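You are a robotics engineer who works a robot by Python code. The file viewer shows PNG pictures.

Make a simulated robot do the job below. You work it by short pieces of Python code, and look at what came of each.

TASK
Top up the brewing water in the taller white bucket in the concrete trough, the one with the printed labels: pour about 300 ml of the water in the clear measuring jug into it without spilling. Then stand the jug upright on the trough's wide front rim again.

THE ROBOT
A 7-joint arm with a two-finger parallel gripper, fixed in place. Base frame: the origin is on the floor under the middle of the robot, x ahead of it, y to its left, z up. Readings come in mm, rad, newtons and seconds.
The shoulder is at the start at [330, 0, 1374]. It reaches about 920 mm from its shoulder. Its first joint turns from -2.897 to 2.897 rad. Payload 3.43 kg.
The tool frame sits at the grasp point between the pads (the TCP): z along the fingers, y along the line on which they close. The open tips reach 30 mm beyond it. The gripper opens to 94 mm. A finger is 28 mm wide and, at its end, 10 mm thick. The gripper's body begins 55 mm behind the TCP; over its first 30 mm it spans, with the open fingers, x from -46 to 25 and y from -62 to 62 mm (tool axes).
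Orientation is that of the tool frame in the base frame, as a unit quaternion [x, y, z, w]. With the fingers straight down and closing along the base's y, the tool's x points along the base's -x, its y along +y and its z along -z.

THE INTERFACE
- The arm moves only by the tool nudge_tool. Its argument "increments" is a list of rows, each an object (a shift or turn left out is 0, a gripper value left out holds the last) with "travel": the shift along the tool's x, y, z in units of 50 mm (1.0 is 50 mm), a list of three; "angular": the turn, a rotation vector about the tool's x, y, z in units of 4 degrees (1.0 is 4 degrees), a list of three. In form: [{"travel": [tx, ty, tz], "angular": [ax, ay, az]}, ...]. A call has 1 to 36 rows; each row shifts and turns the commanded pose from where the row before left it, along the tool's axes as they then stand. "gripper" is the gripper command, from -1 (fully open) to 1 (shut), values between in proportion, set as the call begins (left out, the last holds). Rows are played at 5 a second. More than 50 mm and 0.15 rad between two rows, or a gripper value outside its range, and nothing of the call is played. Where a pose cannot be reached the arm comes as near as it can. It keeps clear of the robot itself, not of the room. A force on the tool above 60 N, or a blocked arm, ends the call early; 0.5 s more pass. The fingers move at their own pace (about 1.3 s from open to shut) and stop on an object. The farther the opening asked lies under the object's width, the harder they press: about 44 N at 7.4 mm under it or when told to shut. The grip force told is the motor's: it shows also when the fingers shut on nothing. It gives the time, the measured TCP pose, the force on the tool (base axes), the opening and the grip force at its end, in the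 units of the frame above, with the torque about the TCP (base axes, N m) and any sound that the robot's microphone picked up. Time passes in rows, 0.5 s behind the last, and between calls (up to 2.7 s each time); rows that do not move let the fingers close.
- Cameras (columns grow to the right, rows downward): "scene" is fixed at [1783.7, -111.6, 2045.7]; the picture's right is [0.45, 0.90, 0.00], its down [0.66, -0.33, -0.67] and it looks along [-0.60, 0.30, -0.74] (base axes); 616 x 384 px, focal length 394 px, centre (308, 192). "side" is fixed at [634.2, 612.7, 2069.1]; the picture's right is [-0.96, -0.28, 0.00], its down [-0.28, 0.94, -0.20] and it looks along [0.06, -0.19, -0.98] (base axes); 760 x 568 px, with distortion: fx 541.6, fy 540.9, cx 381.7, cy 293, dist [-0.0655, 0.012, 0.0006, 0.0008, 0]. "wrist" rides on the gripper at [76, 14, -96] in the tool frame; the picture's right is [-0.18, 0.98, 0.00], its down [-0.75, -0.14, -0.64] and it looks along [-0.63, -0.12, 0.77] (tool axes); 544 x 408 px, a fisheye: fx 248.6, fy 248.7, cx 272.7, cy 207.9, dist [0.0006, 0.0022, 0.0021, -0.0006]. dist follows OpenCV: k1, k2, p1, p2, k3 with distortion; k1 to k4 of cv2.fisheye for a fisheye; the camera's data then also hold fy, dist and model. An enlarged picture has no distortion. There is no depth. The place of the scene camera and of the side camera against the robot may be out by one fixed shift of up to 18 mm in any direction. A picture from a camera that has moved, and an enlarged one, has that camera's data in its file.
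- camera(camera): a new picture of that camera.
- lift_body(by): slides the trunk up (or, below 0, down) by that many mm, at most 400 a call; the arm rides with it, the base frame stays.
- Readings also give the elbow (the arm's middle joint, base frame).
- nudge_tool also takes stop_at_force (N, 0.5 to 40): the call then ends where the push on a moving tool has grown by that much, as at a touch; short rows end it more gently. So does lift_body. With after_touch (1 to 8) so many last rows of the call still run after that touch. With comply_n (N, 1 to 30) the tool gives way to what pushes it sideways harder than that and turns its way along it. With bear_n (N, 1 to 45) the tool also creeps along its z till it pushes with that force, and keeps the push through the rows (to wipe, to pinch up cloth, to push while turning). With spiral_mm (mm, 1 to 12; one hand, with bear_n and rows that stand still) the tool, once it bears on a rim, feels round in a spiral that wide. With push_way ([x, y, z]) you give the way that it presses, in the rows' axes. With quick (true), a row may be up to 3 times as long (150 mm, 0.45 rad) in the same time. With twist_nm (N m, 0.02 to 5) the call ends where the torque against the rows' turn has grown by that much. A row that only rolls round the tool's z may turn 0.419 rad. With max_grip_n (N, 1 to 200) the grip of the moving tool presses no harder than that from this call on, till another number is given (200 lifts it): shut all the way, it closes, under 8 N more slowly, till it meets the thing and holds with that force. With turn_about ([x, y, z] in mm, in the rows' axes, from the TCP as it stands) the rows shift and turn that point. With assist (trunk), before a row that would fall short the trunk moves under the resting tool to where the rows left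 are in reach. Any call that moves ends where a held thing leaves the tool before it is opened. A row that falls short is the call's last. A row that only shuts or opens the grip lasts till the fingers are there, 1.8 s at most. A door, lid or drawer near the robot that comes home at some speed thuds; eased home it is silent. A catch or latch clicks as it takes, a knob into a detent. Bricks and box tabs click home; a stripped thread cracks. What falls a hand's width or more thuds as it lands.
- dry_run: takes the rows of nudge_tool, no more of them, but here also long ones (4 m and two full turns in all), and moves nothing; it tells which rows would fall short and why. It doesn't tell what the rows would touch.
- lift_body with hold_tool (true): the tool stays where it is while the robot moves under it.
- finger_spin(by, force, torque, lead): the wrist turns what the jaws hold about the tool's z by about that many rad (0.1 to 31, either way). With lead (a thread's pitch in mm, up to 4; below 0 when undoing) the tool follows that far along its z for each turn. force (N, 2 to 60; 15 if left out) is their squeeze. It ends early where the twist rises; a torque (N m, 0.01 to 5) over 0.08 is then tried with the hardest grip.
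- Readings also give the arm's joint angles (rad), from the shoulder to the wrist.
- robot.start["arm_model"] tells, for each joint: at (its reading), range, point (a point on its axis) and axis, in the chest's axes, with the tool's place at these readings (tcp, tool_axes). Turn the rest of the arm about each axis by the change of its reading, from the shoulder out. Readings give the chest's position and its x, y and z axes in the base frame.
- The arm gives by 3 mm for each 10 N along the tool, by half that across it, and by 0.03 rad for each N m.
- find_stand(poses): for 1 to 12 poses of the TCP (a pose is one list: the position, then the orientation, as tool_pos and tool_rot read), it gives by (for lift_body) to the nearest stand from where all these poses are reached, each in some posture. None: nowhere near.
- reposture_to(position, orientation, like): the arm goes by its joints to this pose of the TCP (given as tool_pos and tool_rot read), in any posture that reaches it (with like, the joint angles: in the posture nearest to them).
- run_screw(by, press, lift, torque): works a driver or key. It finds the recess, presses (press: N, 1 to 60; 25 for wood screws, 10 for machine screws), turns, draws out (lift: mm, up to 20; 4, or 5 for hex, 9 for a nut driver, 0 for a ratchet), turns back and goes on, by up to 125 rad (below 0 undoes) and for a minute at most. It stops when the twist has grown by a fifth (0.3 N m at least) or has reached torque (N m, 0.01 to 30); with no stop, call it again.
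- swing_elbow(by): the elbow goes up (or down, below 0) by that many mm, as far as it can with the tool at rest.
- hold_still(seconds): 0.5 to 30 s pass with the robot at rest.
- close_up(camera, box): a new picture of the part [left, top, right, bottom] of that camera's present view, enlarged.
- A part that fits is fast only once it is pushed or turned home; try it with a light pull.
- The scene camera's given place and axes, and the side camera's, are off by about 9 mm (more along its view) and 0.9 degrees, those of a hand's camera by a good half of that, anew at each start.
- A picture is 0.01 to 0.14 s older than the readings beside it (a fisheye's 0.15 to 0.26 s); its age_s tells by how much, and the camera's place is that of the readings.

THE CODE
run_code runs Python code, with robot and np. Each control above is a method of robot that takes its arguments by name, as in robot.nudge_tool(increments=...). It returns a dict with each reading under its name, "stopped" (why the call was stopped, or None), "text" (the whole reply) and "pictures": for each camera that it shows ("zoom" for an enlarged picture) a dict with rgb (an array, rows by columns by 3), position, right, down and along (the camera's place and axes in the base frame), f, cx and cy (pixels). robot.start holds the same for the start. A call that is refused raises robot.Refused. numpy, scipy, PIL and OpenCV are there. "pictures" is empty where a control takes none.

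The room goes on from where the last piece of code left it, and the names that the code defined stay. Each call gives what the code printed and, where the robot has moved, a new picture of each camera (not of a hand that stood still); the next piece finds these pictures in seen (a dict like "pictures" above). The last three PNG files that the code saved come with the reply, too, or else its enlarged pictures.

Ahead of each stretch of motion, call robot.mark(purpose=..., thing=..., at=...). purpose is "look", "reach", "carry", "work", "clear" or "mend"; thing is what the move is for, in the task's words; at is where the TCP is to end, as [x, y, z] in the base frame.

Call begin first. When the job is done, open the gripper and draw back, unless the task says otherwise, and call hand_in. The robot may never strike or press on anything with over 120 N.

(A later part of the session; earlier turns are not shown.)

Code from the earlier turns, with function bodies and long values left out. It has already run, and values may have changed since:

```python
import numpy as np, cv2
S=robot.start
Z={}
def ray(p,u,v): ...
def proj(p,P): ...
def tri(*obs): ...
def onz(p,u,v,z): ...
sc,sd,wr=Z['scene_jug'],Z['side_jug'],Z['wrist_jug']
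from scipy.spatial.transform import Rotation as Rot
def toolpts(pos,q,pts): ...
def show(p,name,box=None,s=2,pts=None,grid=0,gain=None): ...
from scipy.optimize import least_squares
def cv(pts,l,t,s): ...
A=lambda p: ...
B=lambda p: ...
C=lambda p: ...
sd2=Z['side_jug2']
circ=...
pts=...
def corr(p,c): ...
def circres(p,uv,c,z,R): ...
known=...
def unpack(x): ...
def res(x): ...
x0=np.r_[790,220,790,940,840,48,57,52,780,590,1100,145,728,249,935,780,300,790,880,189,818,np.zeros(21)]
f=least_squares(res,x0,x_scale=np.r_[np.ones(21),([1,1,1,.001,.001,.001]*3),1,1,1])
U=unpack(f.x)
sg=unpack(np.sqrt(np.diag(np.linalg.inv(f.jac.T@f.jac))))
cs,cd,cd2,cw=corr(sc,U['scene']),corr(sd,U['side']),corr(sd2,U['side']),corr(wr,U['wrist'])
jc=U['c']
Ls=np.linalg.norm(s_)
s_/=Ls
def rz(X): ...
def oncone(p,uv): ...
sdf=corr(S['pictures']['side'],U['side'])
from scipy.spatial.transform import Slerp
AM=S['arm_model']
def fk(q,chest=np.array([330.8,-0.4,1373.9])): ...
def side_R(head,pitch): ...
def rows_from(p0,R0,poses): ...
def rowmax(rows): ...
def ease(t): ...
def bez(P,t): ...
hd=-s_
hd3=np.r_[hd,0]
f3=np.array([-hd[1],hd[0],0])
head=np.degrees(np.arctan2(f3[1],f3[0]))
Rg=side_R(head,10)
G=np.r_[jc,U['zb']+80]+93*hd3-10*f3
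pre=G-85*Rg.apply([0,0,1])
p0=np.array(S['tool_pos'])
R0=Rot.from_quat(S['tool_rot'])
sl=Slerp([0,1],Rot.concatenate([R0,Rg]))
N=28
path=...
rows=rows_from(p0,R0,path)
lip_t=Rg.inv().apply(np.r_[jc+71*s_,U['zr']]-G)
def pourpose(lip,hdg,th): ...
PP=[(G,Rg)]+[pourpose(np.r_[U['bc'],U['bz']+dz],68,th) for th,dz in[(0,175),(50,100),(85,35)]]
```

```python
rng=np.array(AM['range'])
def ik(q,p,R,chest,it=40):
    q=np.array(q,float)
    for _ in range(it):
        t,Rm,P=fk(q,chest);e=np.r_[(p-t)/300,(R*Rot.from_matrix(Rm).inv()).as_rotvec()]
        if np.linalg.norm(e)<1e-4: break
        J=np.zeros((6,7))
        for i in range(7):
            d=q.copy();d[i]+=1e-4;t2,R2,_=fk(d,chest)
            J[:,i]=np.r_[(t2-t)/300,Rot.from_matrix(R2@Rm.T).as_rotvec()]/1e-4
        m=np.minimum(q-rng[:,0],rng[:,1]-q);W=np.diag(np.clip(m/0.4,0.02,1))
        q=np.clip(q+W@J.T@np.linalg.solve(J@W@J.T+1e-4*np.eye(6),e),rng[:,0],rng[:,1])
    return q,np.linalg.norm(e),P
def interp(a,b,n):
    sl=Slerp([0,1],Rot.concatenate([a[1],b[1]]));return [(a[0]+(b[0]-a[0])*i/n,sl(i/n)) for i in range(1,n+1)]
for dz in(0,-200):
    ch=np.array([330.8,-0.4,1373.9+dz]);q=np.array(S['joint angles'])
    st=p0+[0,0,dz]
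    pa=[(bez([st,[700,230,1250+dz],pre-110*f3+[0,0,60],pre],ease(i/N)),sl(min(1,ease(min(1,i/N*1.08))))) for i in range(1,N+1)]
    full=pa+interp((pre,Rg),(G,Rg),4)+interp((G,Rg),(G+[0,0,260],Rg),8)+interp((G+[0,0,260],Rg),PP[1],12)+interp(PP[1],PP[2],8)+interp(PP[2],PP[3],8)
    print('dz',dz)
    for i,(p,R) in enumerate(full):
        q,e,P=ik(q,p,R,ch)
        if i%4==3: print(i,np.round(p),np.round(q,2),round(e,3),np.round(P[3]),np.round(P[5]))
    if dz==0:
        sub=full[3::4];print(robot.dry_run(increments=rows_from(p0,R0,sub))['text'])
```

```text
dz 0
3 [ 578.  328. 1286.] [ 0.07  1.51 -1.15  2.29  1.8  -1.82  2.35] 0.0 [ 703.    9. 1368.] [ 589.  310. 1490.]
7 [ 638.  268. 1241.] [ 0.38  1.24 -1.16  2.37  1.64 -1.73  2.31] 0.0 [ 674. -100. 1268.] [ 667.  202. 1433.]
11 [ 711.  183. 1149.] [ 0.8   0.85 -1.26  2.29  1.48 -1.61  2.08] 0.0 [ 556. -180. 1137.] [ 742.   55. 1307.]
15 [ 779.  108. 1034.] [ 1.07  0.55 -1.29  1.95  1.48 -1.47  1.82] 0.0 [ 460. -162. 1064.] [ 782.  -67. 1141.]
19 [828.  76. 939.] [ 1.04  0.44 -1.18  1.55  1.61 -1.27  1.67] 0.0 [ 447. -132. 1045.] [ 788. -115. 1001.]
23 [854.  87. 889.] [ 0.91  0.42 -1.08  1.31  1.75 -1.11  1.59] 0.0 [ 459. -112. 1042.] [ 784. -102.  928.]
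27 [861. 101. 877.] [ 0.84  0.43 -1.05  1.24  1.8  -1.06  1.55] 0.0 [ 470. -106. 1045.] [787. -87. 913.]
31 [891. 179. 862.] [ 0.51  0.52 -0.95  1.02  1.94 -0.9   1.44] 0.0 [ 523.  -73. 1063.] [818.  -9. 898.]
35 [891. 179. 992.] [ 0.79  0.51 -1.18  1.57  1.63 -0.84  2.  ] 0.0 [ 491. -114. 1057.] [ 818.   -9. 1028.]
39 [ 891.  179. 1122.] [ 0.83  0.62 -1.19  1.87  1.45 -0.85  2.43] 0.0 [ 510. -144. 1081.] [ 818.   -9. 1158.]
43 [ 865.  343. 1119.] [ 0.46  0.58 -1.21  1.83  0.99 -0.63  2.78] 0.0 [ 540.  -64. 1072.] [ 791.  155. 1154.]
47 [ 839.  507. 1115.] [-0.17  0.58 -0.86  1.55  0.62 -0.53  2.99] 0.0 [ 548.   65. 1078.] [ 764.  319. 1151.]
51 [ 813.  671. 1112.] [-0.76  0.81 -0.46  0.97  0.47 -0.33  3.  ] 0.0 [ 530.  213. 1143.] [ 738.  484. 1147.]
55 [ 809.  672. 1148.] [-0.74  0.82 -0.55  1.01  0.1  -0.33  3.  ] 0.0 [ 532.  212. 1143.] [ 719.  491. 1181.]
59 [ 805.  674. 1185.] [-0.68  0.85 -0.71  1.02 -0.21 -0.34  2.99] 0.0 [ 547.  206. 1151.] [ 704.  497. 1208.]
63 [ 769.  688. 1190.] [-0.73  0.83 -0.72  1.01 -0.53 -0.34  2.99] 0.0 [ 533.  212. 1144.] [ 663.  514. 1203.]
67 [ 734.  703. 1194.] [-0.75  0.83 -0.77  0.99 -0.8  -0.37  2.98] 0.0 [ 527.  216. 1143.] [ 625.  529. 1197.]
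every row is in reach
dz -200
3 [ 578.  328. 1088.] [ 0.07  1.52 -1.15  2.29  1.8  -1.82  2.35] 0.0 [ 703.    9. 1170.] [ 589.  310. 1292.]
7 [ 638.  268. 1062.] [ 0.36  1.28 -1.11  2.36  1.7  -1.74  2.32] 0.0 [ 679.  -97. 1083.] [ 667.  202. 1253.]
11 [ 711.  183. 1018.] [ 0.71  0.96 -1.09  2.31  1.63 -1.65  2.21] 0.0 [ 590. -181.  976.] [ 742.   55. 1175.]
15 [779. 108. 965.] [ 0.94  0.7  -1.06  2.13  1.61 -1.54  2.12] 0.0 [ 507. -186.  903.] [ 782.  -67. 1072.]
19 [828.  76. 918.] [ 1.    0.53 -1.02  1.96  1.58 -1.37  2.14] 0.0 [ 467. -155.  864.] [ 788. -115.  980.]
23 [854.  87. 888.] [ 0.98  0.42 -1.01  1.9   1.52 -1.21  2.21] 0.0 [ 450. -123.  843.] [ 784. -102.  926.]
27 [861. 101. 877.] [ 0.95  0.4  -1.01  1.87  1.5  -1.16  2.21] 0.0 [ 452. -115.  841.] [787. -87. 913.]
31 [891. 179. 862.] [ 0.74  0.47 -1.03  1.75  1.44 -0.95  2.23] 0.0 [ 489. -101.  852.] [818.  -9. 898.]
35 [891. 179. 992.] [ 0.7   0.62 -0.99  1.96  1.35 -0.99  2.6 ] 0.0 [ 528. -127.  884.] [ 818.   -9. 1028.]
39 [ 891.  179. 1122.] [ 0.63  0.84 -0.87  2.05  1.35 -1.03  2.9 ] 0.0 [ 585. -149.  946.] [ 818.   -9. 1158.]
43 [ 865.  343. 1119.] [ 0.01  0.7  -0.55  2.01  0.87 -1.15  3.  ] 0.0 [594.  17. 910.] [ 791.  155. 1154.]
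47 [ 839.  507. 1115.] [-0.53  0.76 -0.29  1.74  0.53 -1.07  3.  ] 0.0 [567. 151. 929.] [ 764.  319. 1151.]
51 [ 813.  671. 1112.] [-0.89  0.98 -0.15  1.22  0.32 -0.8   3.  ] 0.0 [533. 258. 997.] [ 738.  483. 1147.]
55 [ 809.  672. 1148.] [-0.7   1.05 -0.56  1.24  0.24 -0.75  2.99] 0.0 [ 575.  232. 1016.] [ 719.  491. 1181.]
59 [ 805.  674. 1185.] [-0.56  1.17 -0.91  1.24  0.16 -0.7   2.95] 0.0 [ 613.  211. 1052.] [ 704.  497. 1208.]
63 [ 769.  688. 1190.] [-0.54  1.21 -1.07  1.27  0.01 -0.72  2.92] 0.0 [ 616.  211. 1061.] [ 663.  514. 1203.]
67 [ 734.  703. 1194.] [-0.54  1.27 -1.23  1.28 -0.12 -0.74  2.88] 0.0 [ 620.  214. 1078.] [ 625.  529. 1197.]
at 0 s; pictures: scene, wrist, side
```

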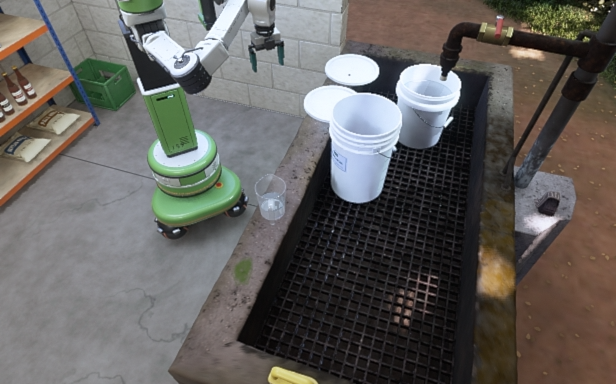

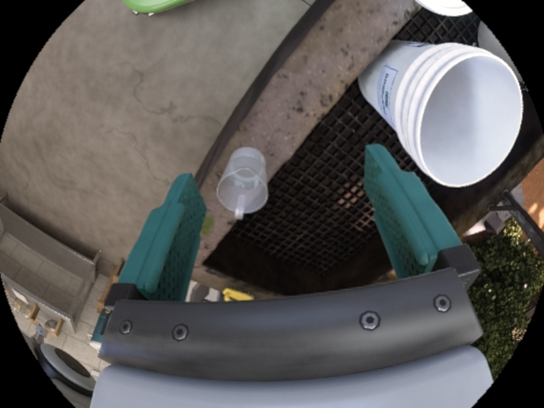

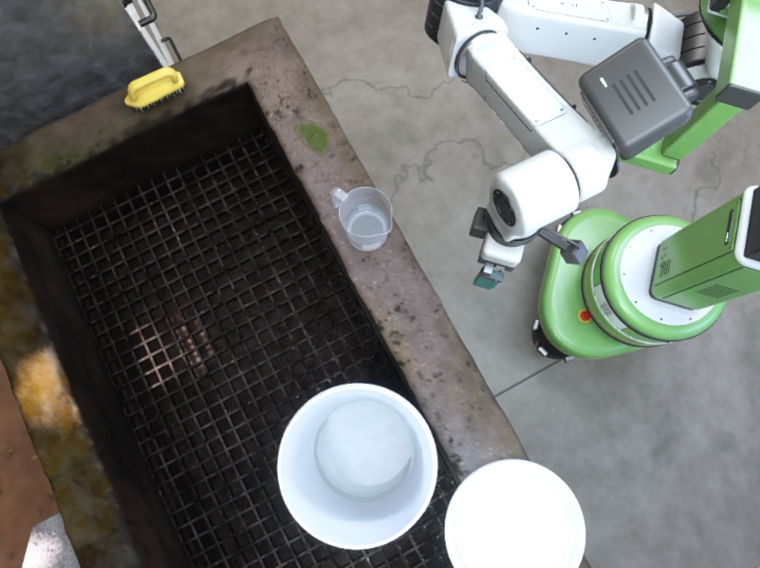

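```python
robot.mark(purpose='reach',thing='clear measuring jug (its handle)',at=pre.tolist())
r=robot.nudge_tool(increments=rows,gripper=1-2*36/94)
print(r['text']);last=r
print(pre,Rg.as_quat())
```

```text
time: 5.9
tool_pos: [860.7, 98.6, 876.9]
tool_rot: [0.633, 0.432, 0.531, -0.361]
ft_force: [0.4, 0.3, -0.6]
torque: [-0.03, -0.01, 0.0]
finger_gap: 36.6
finger_force: 0.0
joint angles: [0.895, 0.497, -1.204, 1.229, 1.911, -0.986, 1.525]
elbow: [474.0, -124.0, 1055.0]
joints allow a turn about the tool's z of: [1.571, -4.538]
trunk travel left (down, up): [-569.0, 41.0]
chest position: [330.7, -0.7, 1373.8]
chest axes: [[1.0, 0.0, -0.0002], [0.0, 1.0, 0.0], [0.0002, 0.0, 1.0]]
[860.919 100.951 877.16 ] [ 0.633  0.432  0.531 -0.362]
at 6 s; pictures: scene, wrist, side
```

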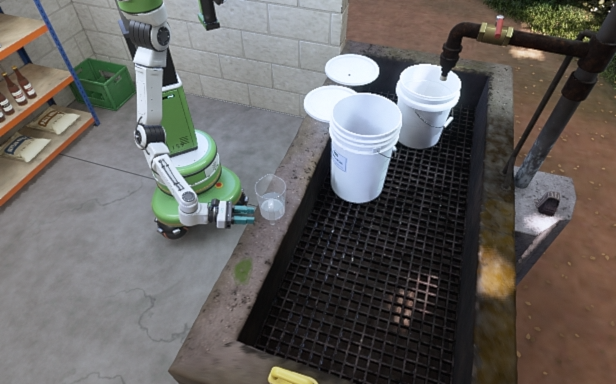

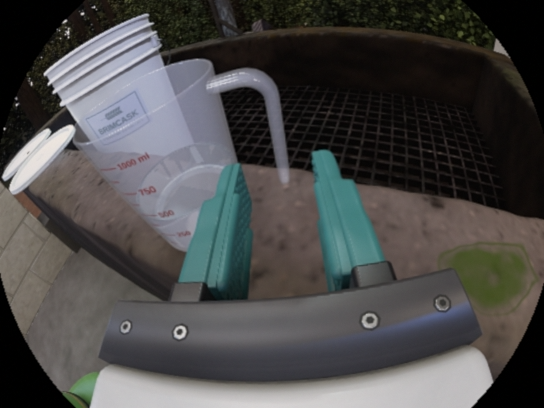

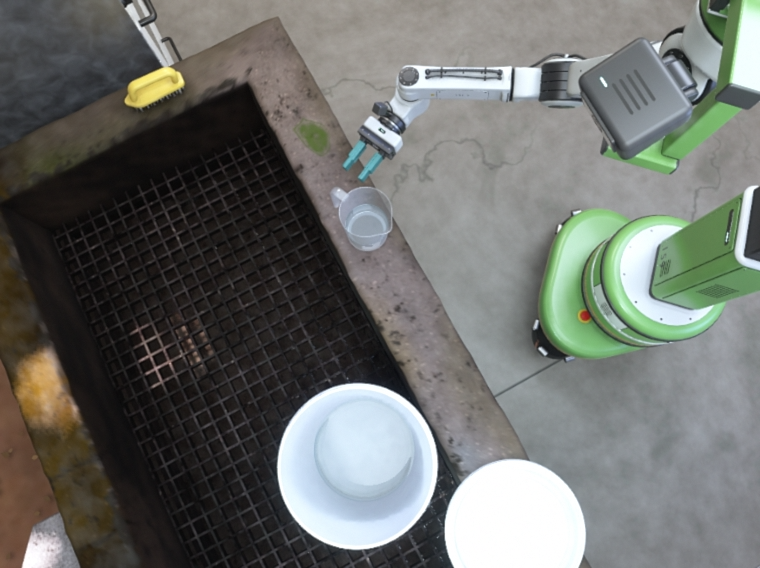

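```python
W1=seen['wrist'];P1=dict(last)
Z['w1_h']=robot.close_up(camera='wrist',box=[180,45,350,215])['pictures']['zoom']
Z['w1_j']=robot.close_up(camera='wrist',box=[60,50,270,260])['pictures']['zoom']
Z['s1']=robot.close_up(camera='side',box=[305,125,435,255])['pictures']['zoom']
Z['c1']=robot.close_up(camera='scene',box=[205,170,305,235])['pictures']['zoom']
show(Z['w1_h'],'a',s=1.8);show(Z['w1_j'],'b',s=1.8);show(Z['s1'],'c',s=1.5)
print({k:v for k,v in Z['w1_h'].items() if k!='rgb'})
```

```text
{'position': array([845.3,  18.5, 970.1]), 'right': array([ 0.903, -0.39 , -0.18 ]), 'down': array([-0.411, -0.66 , -0.629]), 'along': array([ 0.126,  0.642, -0.757]), 'f': 644.3, 'cx': 298.8, 'cy': 524.4, 'age_s': 0.187}
at 6 s; pictures: a.png, b.png, c.png
```

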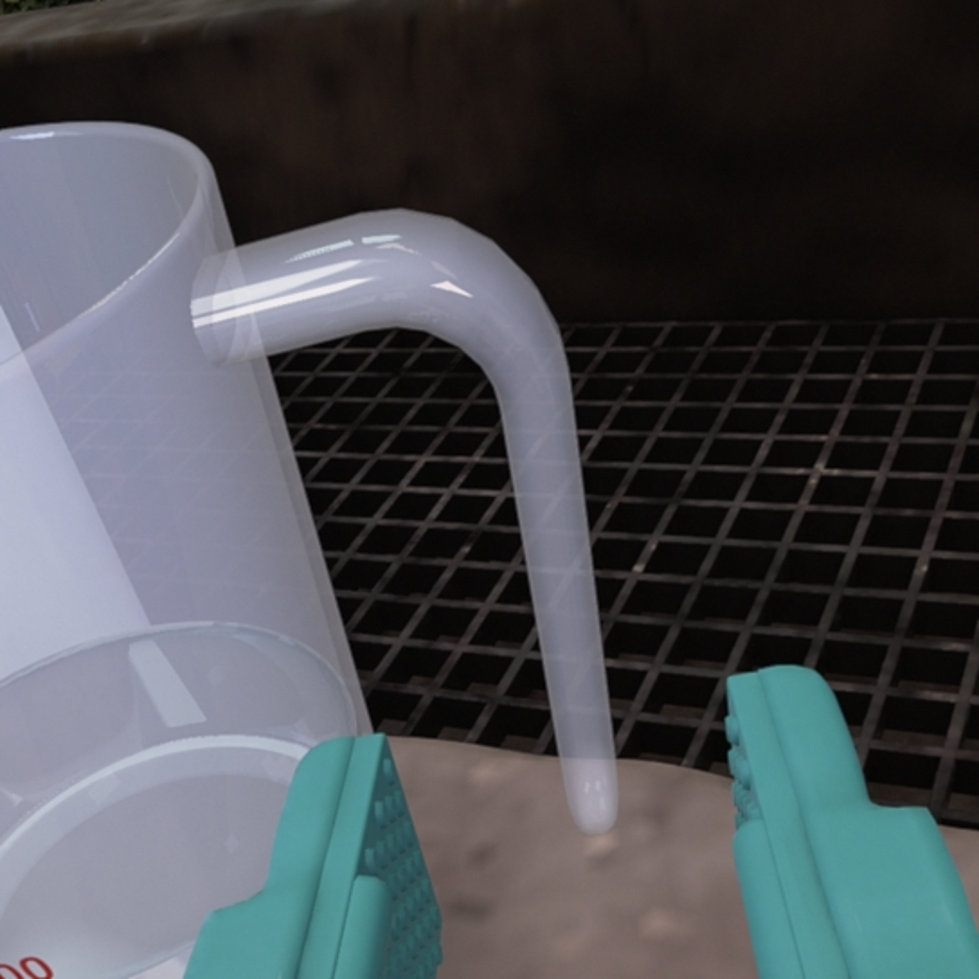

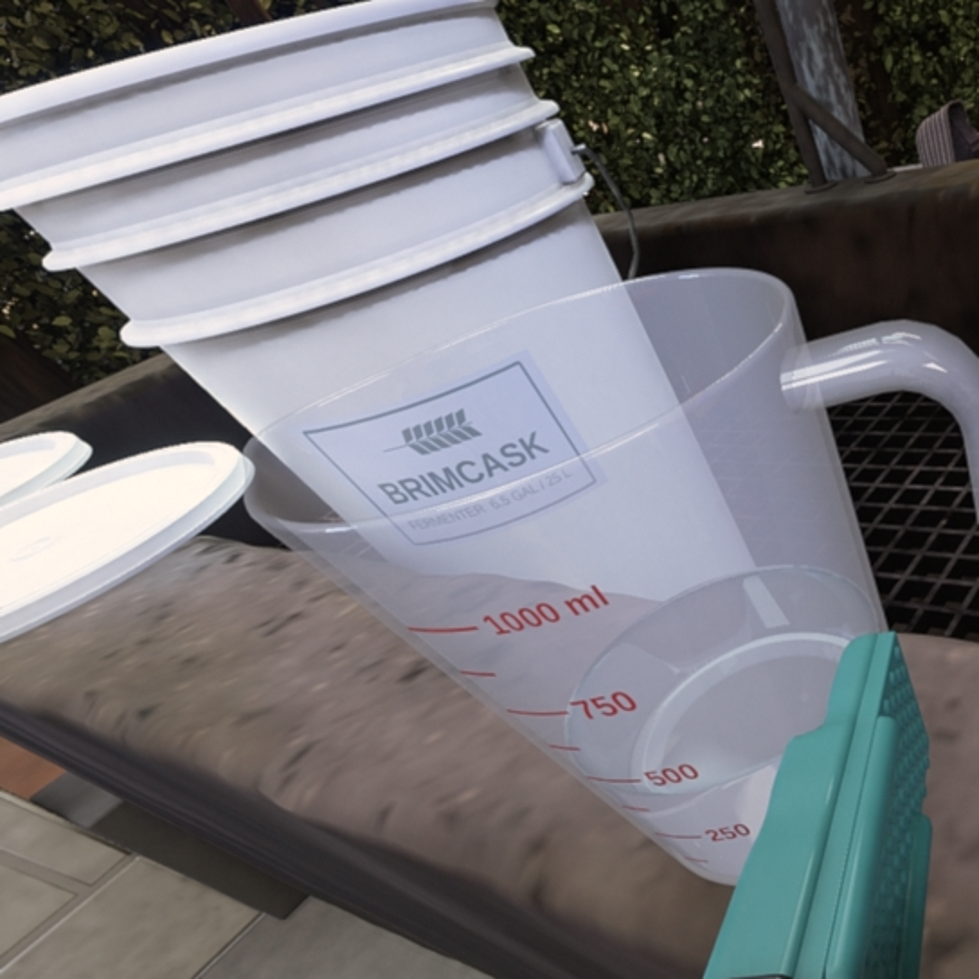

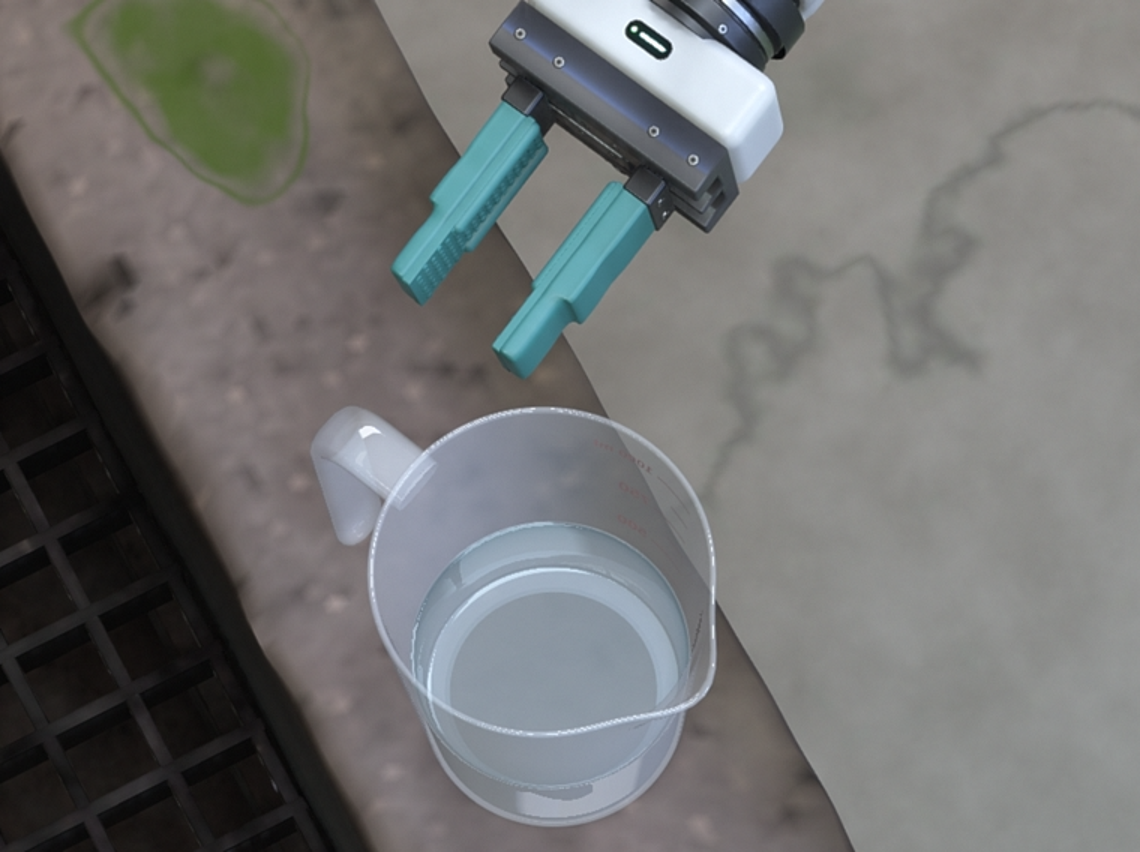

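```python
Z['w1_s']=robot.close_up(camera='wrist',box=[135,180,215,260])['pictures']['zoom']
show(Z['w1_s'],'a',s=1.8,gain=(70,1.8))
show(Z['c1'],'b',s=2)
Rt0=Rot.from_quat(S['tool_rot']);pt0=np.array(S['tool_pos'])
def quat(r): return Rot.from_quat(r['tool_rot'])
def cw_corr(p,Rt,c):  # c: correction found at the start pose (base axes) carried along with the tool
    M=Rt*Rt0.inv();return corr(p,np.r_[M.apply(c[:3]),M.apply(c[3:])])
def circle(c,z,R,n=90):
    a=np.linspace(0,2*np.pi,n,endpoint=False);return np.stack([c[0]+R*np.cos(a),c[1]+R*np.sin(a),z+0*a],1)
q=cw_corr(Z['w1_j'],quat(P1),U['wrist'])
show(Z['w1_j'],'c',s=1.8,gain=(50,1.4),pts=[(proj(q,circle(jc,U['zr'],U['Rr'])),(255,0,0)),(proj(q,circle(jc,U['zw'],U['Rw'])),(0,255,0)),(proj(q,circle(jc,U['zb'],U['Rb'])),(255,255,0)),(proj(q,circle(U['bc'],U['bz'],U['bR'])),(255,0,255))])
q=cw_corr(Z['w1_h'],quat(P1),U['wrist'])
def onplane(p,uv,P0,n):
    o,d=ray(p,*uv);return o+d*((P0-o)@n)/(d@n)
for uv in[(400,210),(540,290),(568,370),(590,560),(615,780),(595,833),(560,770),(530,570),(497,390),(450,345),(400,328),(268,355),(235,247)]:
    print(uv,rz(onplane(q,cv([uv],0,0,1.8)[0],np.r_[jc,0],f3)))
```

```text
(400, 210) [ 84.284   0.    134.857]
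(540, 290) [100.626   0.    121.562]
(568, 370) [102.648   0.    110.041]
(590, 560) [101.118   0.     78.642]
(615, 780) [98.608  0.    29.057]
(595, 833) [92.506  0.    15.239]
(560, 770) [88.304 -0.    33.978]
(530, 570) [90.943  0.    78.834]
(497, 390) [ 91.852   0.    109.259]
(450, 345) [ 86.594   0.    116.863]
(400, 328) [ 80.212   0.    120.516]
(268, 355) [ 60.628   0.    120.665]
(235, 247) [ 61.359  -0.    134.89 ]
at 6 s; pictures: a.png, b.png, c.png
```

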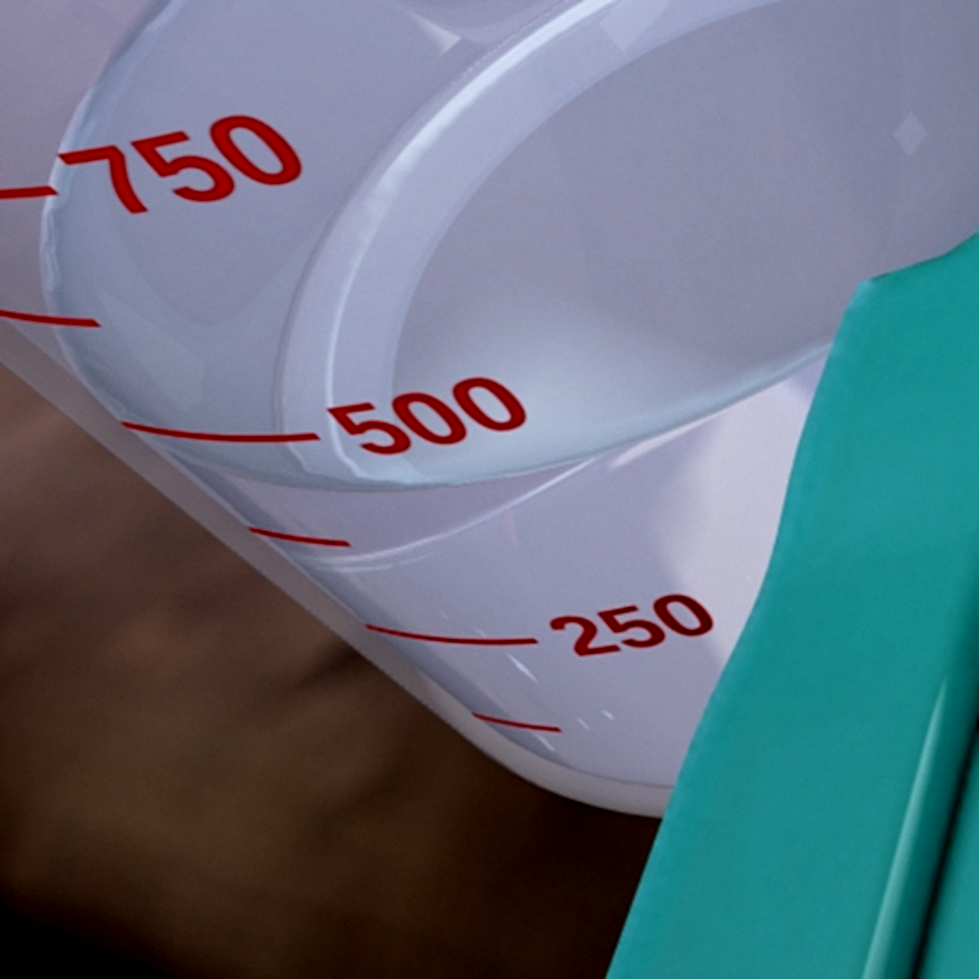

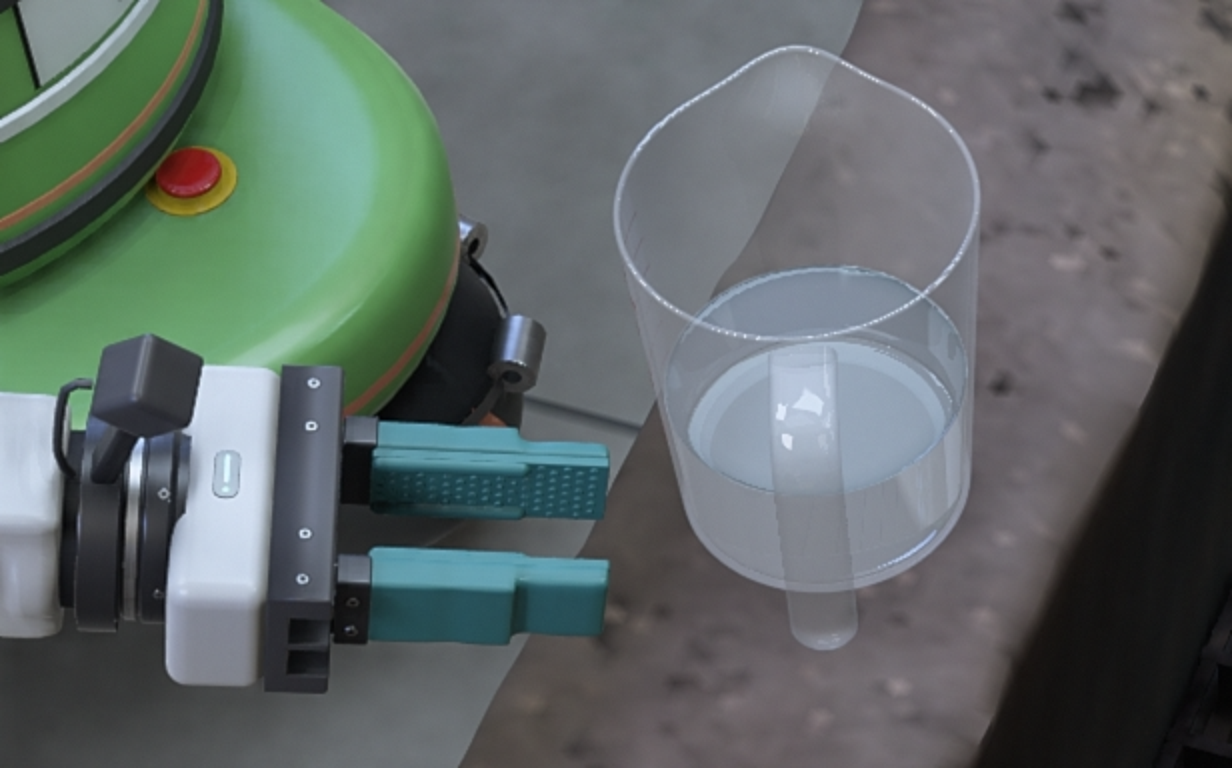

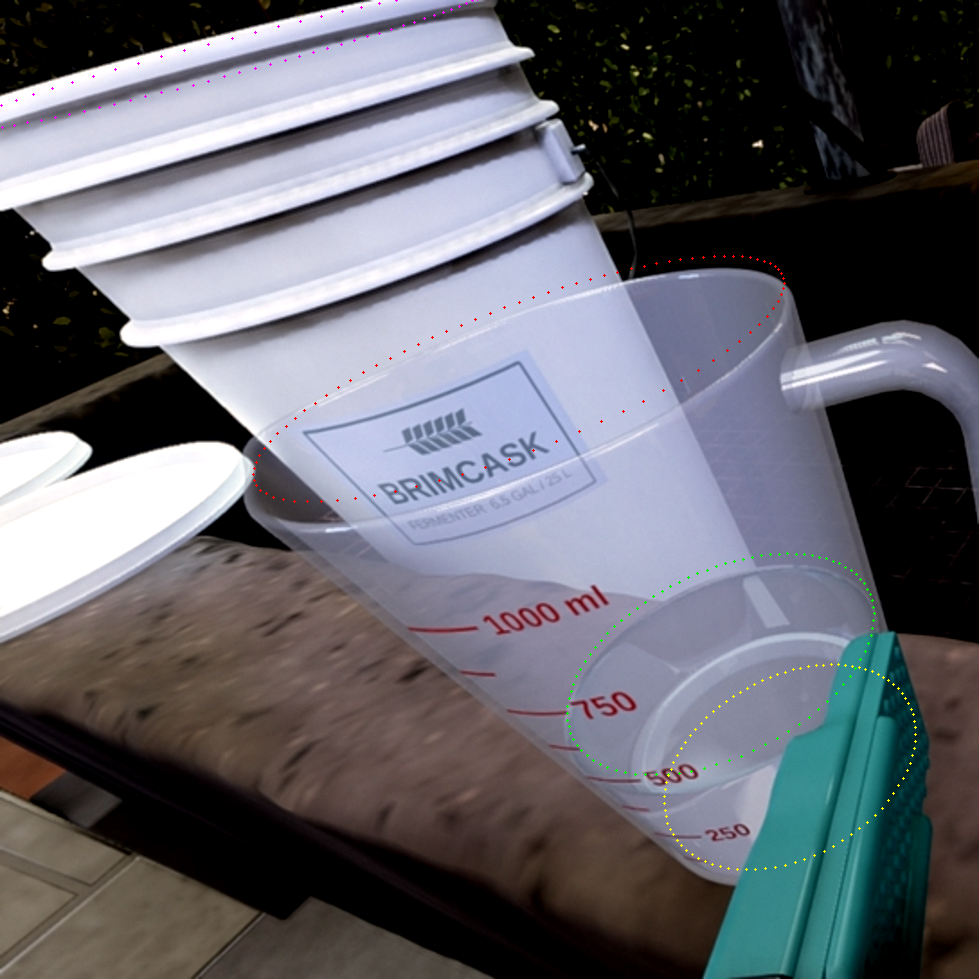

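```python
D=lambda p:cv(p,0,0,1.8);E=lambda p:cv(p,0,0,2)
R1=quat(P1);p1=np.array(P1['tool_pos'])
for p in(sc,sd,sd2,wr,Z['wrist_b']): p['Rt']=Rt0
for k in('w1_h','w1_j','w1_s'): Z[k]['Rt']=R1
circ2=circ+[
('rim','wrist',Z['w1_j'],D([(690,272),(620,283),(540,308),(460,341),(770,278),(786,305),(745,362),(680,404),(600,446),(500,487)])),
('rim','wrist',Z['w1_h'],D([(90,125),(165,133),(200,160),(190,215),(140,272),(70,322)])),
('wat','wrist',Z['w1_j'],D([(780,566),(700,582),(630,620),(580,678),(566,720),(590,773),(660,795),(740,780),(850,585)])),
('wat','wrist',Z['w1_h'],D([(200,622),(100,640),(280,635),(340,680)])),
('wat','wrist',Z['w1_s'],D([(42,240),(70,365),(230,474),(370,490),(500,478),(650,438),(780,378),(85,105)])),
('base','wrist',Z['w1_s'],D([(640,815),(560,795)])),
('m500','wrist',Z['w1_s'],D([(128,425),(220,438),(315,436)])),
('m375','wrist',Z['w1_s'],D([(253,530),(345,543)])),
('m250','wrist',Z['w1_s'],D([(370,627),(450,640),(533,641)])),
('m125','wrist',Z['w1_s'],D([(477,716),(557,729)])),
('m625','wrist',Z['w1_s'],D([(5,314),(96,323)])),
('m750','wrist',Z['w1_j'],D([(510,711),(565,713)])),
('m875','wrist',Z['w1_j'],D([(463,672),(493,675)])),
('m1000','wrist',Z['w1_j'],D([(412,629),(475,629)])),
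('m1000','side',sd2,C([(807,199),(858,263)])),
('m500','side',sd2,C([(797,307),(843,365)])),
]
MK=[125,250,375,500,625,750,875,1000]
# finger end-face centres
known2=known+[('side',Z['s1'],toolpts(p1,P1['tool_rot'],[0,23.3,30]),C([(411,286)])[0],2),('side',Z['s1'],toolpts(p1,P1['tool_rot'],[0,-23.3,30]),C([(513,360)])[0],2),
('scene',Z['c1'],toolpts(p1,P1['tool_rot'],[0,23.3,30]),E([(606,598)])[0],1.5),('scene',Z['c1'],toolpts(p1,P1['tool_rot'],[0,-23.3,30]),E([(607,481)])[0],1.5)]
def camc(u,cam,p): return cw_corr(p,p['Rt'],u[cam]) if cam=='wrist' else corr(p,u[cam])
def res2(x):
    u=unpack(x);r=[];mk=dict(zip(MK,x[42:50]))
    for n,cam,p,uv in circ2:
        q=camc(u,cam,p)
        if n[0]=='m':
            h=mk[int(n[1:])];c,z,R=u['c'],u['zb']+h,u['Rb']+(u['Rr']+0.3-u['Rb'])*h/(u['zr']-u['zb'])+0.3
        else: c,z,R={'rim':(u['c'],u['zr'],u['Rr']),'wat':(u['c'],u['zw'],u['Rw']),'base':(u['c'],u['zb'],u['Rb']),'brim':(u['bc'],u['bz'],u['bR'])}[n]
        r+=list(circres(q,uv,c,z,R)/(2.5 if n=='brim' or p is Z['w1_s'] else 1.))
    for n,cam,p,uv in pts:
        r+=list((proj(camc(u,cam,p),u[n])[0]-uv)/(4 if n=='hb' else 1.5))
    for cam,p,P,uv,s in known2: r+=list((proj(corr(p,u[cam]),P)[0]-uv)/s)
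    r.append((u['spot'][2]-u['zb'])/2)
    for cam in('scene','side'):
        r+=list((u[cam][:3]-u['sh'])/6)+list(u[cam][3:]/0.01)
    r+=list(u['wrist'][:3]/3)+list(u['wrist'][3:]/0.006)+list(u['sh']/9)
    return np.array(r)
x1=np.r_[f.x,20,37,53,69,83,97,110,123]
f2=least_squares(res2,x1,x_scale=np.r_[np.ones(21),([1,1,1,.001,.001,.001]*3),np.ones(11)],loss='soft_l1');U2=unpack(f2.x)
sg=unpack(np.sqrt(np.diag(np.linalg.inv(f2.jac.T@f2.jac))))
print(f2.cost,len(f2.fun))
for k in U2: print(k,U2[k],sg[k])
print(f2.x[42:],U2['zw']-U2['zb'],np.interp(U2['zw']-U2['zb'],f2.x[42:],MK))
print(np.round(f2.fun[120:],1))
```

```text
57.8765514269504 241
c [808.594 222.425] [0.52  0.511]
zb 779.7090274159597 1.0066049435141045
zr 922.306584142898 0.657377294595155
zw 833.4102678463204 0.6537742528626346
Rb 50.16669507752015 0.2740360707999863
Rr 58.84359926196153 0.13177654791070717
Rw 51.12031655310095 0.1303854369599845
bc [664.184 738.498] [1.678 1.763]
bz 995.5449865399456 2.400350762845418
bR 147.58750498305324 0.7430450862068694
spout [742.559 248.633 922.161] [0.663 0.834 1.215]
spot [796.403 294.599 779.307] [0.905 0.805 1.434]
hb [896.26  189.258 813.949] [1.544 1.821 3.16 ]
scene [ 7.189  5.908 -3.898 -0.002 -0.006 -0.   ] [4.629 5.466 4.697 0.003 0.003 0.004]
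side [ 9.781 -1.852 -6.467  0.003 -0.007  0.008] [2.653 2.718 2.735 0.002 0.002 0.003]
wrist [  1.646  -3.285 -11.075  -0.004  -0.004  -0.001] [0.826 0.834 0.702 0.002 0.002 0.002]
sh [ 7.13  1.48 -4.26] [5.022 5.143 4.933]
[ 18.913  34.662  50.045  64.8    78.747  92.554 105.804 118.804] 53.70124043036071 405.9743083821912
[ 0.2  0.3  2.   1.2  0.3 -0.4  0.6  1.9  0.5  0.6 -0.5  0.9  0.9  0.5
  0.3 -0.4 -0.2 -0.2 -0.7  0.8 -0.2 -1.6 -2.5 -1.   0.   2.4  0.2 -1.3
  1.5 -0.9  0.2 -0.4 -0.7 -0.3 -0.7 -0.3 -0.1 -0.4 -0.8 -0.4  0.6  0.4
  0.4 -0.1 -0.3 -0.2 -0.   0.   0.1  0.1 -0.1 -0.   0.  -0.1  0.   0.1
 -0.1  0.2 -0.1 -0.1 -0.5 -2.1 -0.2 -1.7  0.1 -0.8  0.   3.  -0.3  0.
 -0.6 -0.1  0.4  0.7  0.6  0.8 -0.1  0.8  0.3  1.2 -0.1  0.5 -0.7 -1.3
 -1.8  0.1 -2.1 -1.1 -0.1  0.4  0.8 -0.3  2.5 -1.   2.6  0.1 -0.8 -0.1
  0.3 -0.2  0.   0.7  0.1 -0.2 -0.6 -0.   0.4 -0.6 -0.4  0.3 -0.7  0.8
  0.5 -1.1 -3.7 -0.7 -0.6 -0.1  0.8  0.2 -0.5]
at 6 s; pictures: none, as the robot has not moved
```

```python
r=robot.hold_still(seconds=2);print(r['text']);F0=r
Z['w1_f']=robot.close_up(camera='wrist',box=[205,120,345,215])['pictures']['zoom']
print(Z['w1_f']['position'],Z['w1_h']['position'],W1['position'])
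show(S['pictures']['wrist'],'a',[150,125,420,225],4)
show(Z['w1_f'],'b',s=2)
```

```text
time: 7.9
tool_pos: [860.7, 98.7, 877.0]
tool_rot: [0.633, 0.432, 0.531, -0.361]
ft_force: [0.4, -0.6, 0.1]
mean force: [-0.09, 0.21, -0.06]
torque: [0.0, -0.01, 0.0]
finger_gap: 36.6
finger_force: 0.2
joint angles: [0.895, 0.497, -1.206, 1.23, 1.911, -0.986, 1.527]
elbow: [474.0, -124.0, 1055.0]
trunk travel left (down, up): [-569.0, 41.0]
chest position: [330.8, -0.7, 1373.8]
chest axes: [[1.0, 0.0, -0.0002], [0.0, 1.0, 0.0], [0.0002, 0.0, 1.0]]
[845.3  18.6 970.2] [845.3  18.5 970.1] [845.3  18.5 970.1]
at 8 s; pictures: scene, wrist, side, a.png, b.png
```

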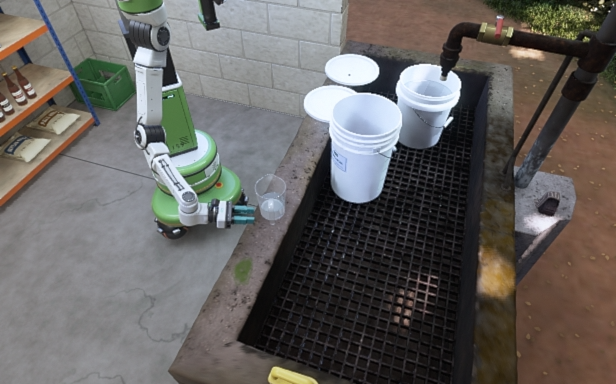

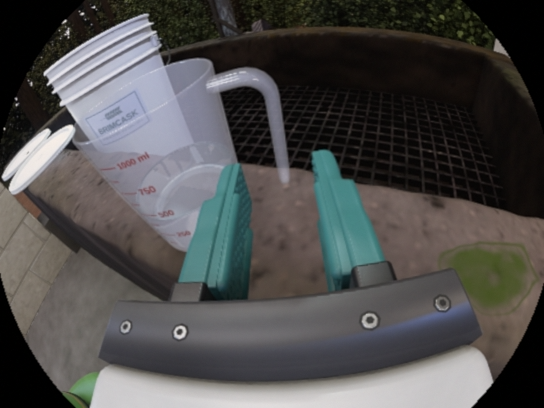

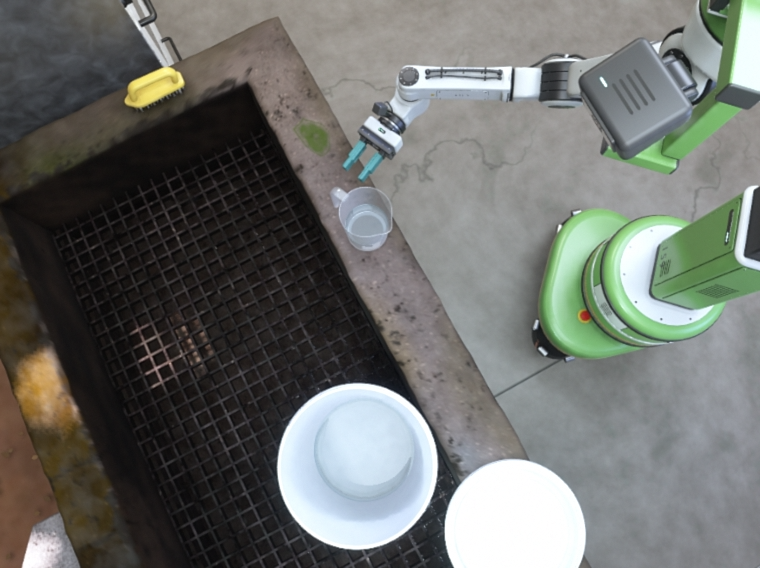

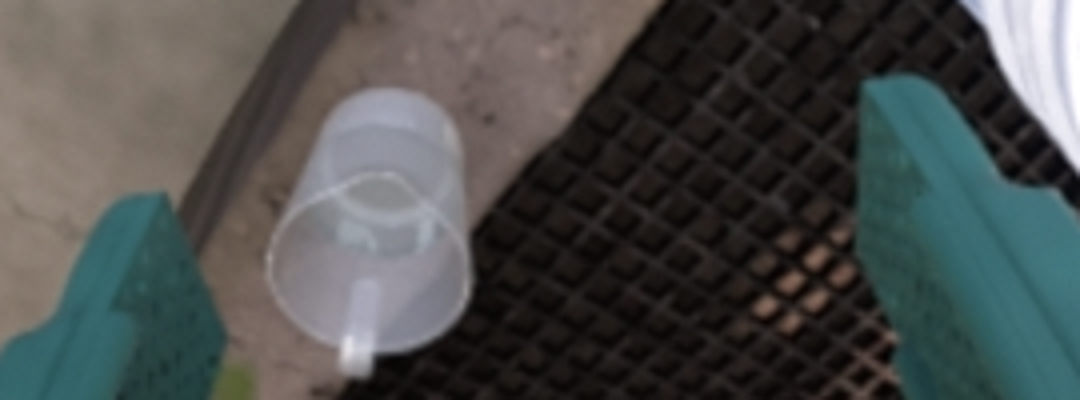

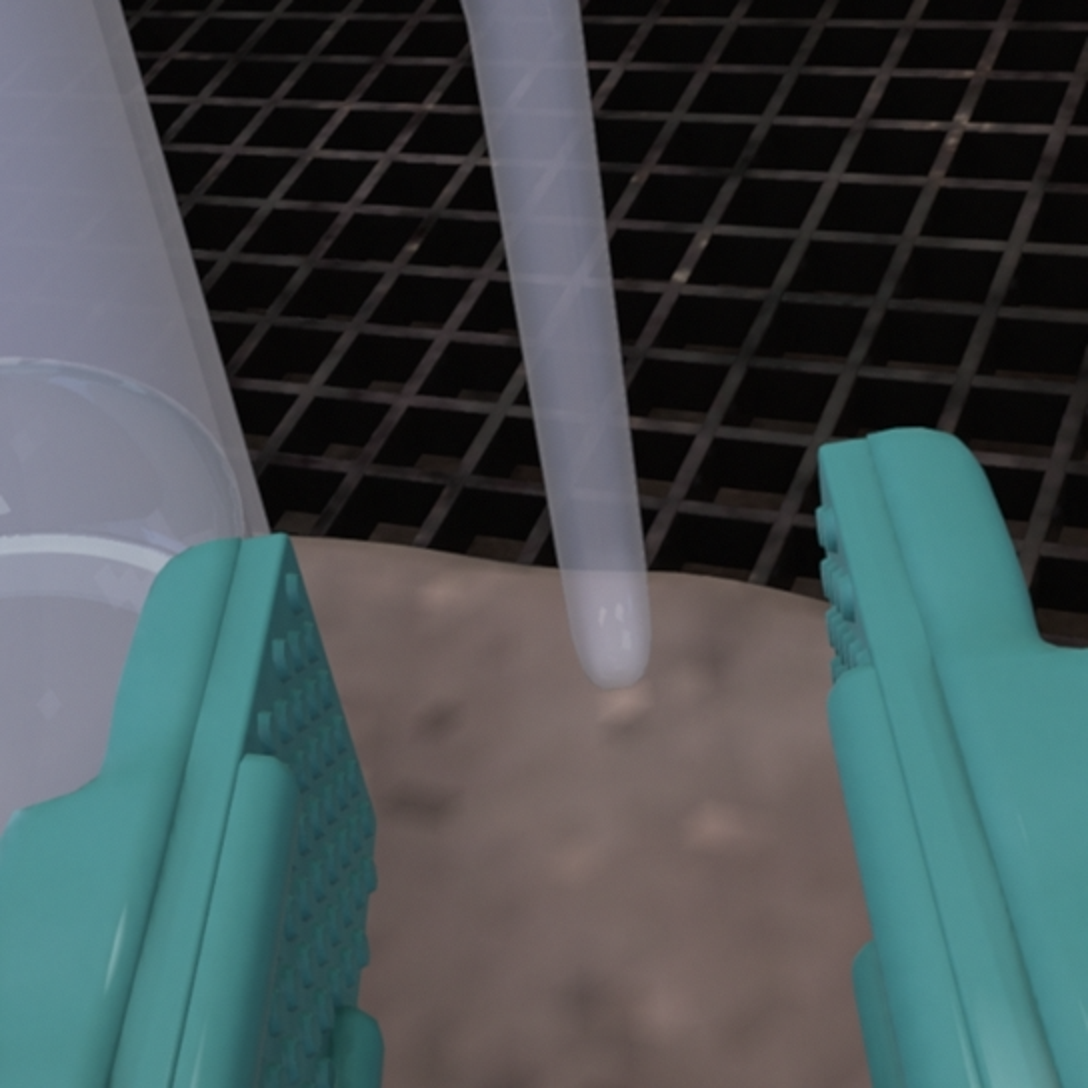

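```python
Z['w1_f']['Rt']=R1;W0=dict(S['pictures']['wrist']);W0['Rt']=Rt0
fc=[(Z['w1_f'],p1,R1,E([(286,534)])[0]),(Z['w1_f'],p1,R1,E([(819,447)])[0]),(W0,pt0,Rt0,cv([(165,193)],150,125,4)[0]),(W0,pt0,Rt0,cv([(862,81)],150,125,4)[0])]
for nm,c in(('none',np.zeros(6)),('fit1',U['wrist']),('fit2',U2['wrist'])):
    print(nm)
    for p,pp,R,uv in fc:
        X=onplane(cw_corr(p,R,c),uv,pp+R.apply([0,0,30]),R.apply([0,0,1]));print('  ',R.inv().apply(X-pp))
jc=U2['c'];s_=U2['spout'][:2]-jc;Ls=np.linalg.norm(s_);s_/=Ls;U=U2
h2=U['hb'][:2]-jc;print(np.degrees(np.arctan2(s_[1],s_[0])),Ls,np.degrees(np.arctan2(h2[1],h2[0])))
hd3=np.r_[-s_,0];f3=np.array([s_[1],-s_[0],0]);print(hd3,f3)
q=cw_corr(Z['w1_h'],R1,U['wrist'])
for uv in[(400,210),(540,290),(568,370),(590,560),(615,780),(595,833),(560,770),(530,570),(497,390),(450,345),(400,328),(268,355),(235,247)]:
    X=onplane(q,cv([uv],0,0,1.8)[0],np.r_[jc,0],f3);print(uv,rz(X),R1.inv().apply(X-p1))
```

```text
none
   [ 10.976 -16.607  30.   ]
   [10.724 25.318 30.   ]
   [  7.54  -51.628  30.   ]
   [ 7.703 53.665 30.   ]
fit1
   [ 11.96  -17.969  30.   ]
   [11.675 23.007 30.   ]
   [  8.55  -52.371  30.   ]
   [ 8.612 50.552 30.   ]
fit2
   [ 14.64  -17.718  30.   ]
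   [14.468 20.605 30.   ]
   [ 11.15 -50.09  30.  ]
   [11.444 46.188 30.   ]
158.35337593920903 71.04598656788747 -20.72368703571873
[ 0.929 -0.369  0.   ] [0.369 0.929 0.   ]
(400, 210) [ 83.474  -0.    136.856] [ 55.864 -10.252  87.475]
(540, 290) [ 99.138  -0.    124.211] [43.378  5.39  89.644]
(568, 370) [101.104  -0.    113.204] [32.536  7.336 91.566]
(590, 560) [99.732 -0.    83.167] [ 2.966  5.911 96.829]
(615, 780) [97.474 -0.    35.704] [-43.758   3.57  105.147]
(595, 833) [91.675 -0.    22.436] [-56.807  -2.252 107.487]
(560, 770) [87.602 -0.    40.351] [-39.16   -6.294 104.362]
(530, 570) [90.    -0.    83.297] [ 3.117 -3.82  96.835]
(497, 390) [ 90.784  -0.    112.407] [31.775 -2.985 91.735]
(450, 345) [ 85.734  -0.    119.657] [38.924 -8.022 90.481]
(400, 328) [ 79.617   0.    123.123] [ 42.352 -14.133  89.891]
(268, 355) [ 60.871   0.    123.181] [ 42.452 -32.879  89.935]
(235, 247) [ 61.533  -0.    136.796] [ 55.854 -32.193  87.55 ]
at 8 s; pictures: none, as the robot has not moved
```

```python
def cur(r): return np.array(r['tool_pos']),Rot.from_quat(r['tool_rot'])
pc,Rc=cur(F0)
Gt=pc+Rc.apply([2,0,86]);Rg2=Rc*Rot.from_euler('z',2.6,degrees=True)
sl=Slerp([0,1],Rot.concatenate([Rc,Rg2]));n=7
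rows=rows_from(pc,Rc,[(pc+(Gt-pc)*ease(i/n),sl(ease(i/n))) for i in range(1,n+1)])
robot.mark(purpose='reach',thing='clear measuring jug (its handle)',at=Gt.tolist())
r=robot.nudge_tool(increments=rows);print(r['text'],Gt);last=r
Z['s2']=robot.close_up(camera='side',box=[305,145,425,265])['pictures']['zoom'];show(Z['s2'],'a',s=1.5)
```

```text
time: 9.7
tool_pos: [893.3, 178.7, 863.7]
tool_rot: [0.642, 0.417, 0.525, -0.373]
ft_force: [0.0, -0.5, -0.6]
torque: [0.0, 0.02, -0.04]
finger_gap: 36.6
finger_force: 0.1
joint angles: [0.545, 0.552, -1.042, 1.018, 2.018, -0.867, 1.463]
elbow: [524.4, -80.3, 1067.8]
joints allow a turn about the tool's z of: [1.92, -4.538]
trunk travel left (down, up): [-569.0, 41.0]
chest position: [330.8, -0.7, 1373.8]
chest axes: [[1.0, 0.0, -0.0002], [0.0, 1.0, 0.0], [0.0002, 0.0, 1.0]] [891.827 177.819 863.91 ]
at 10 s; pictures: scene, wrist, side, a.png
```

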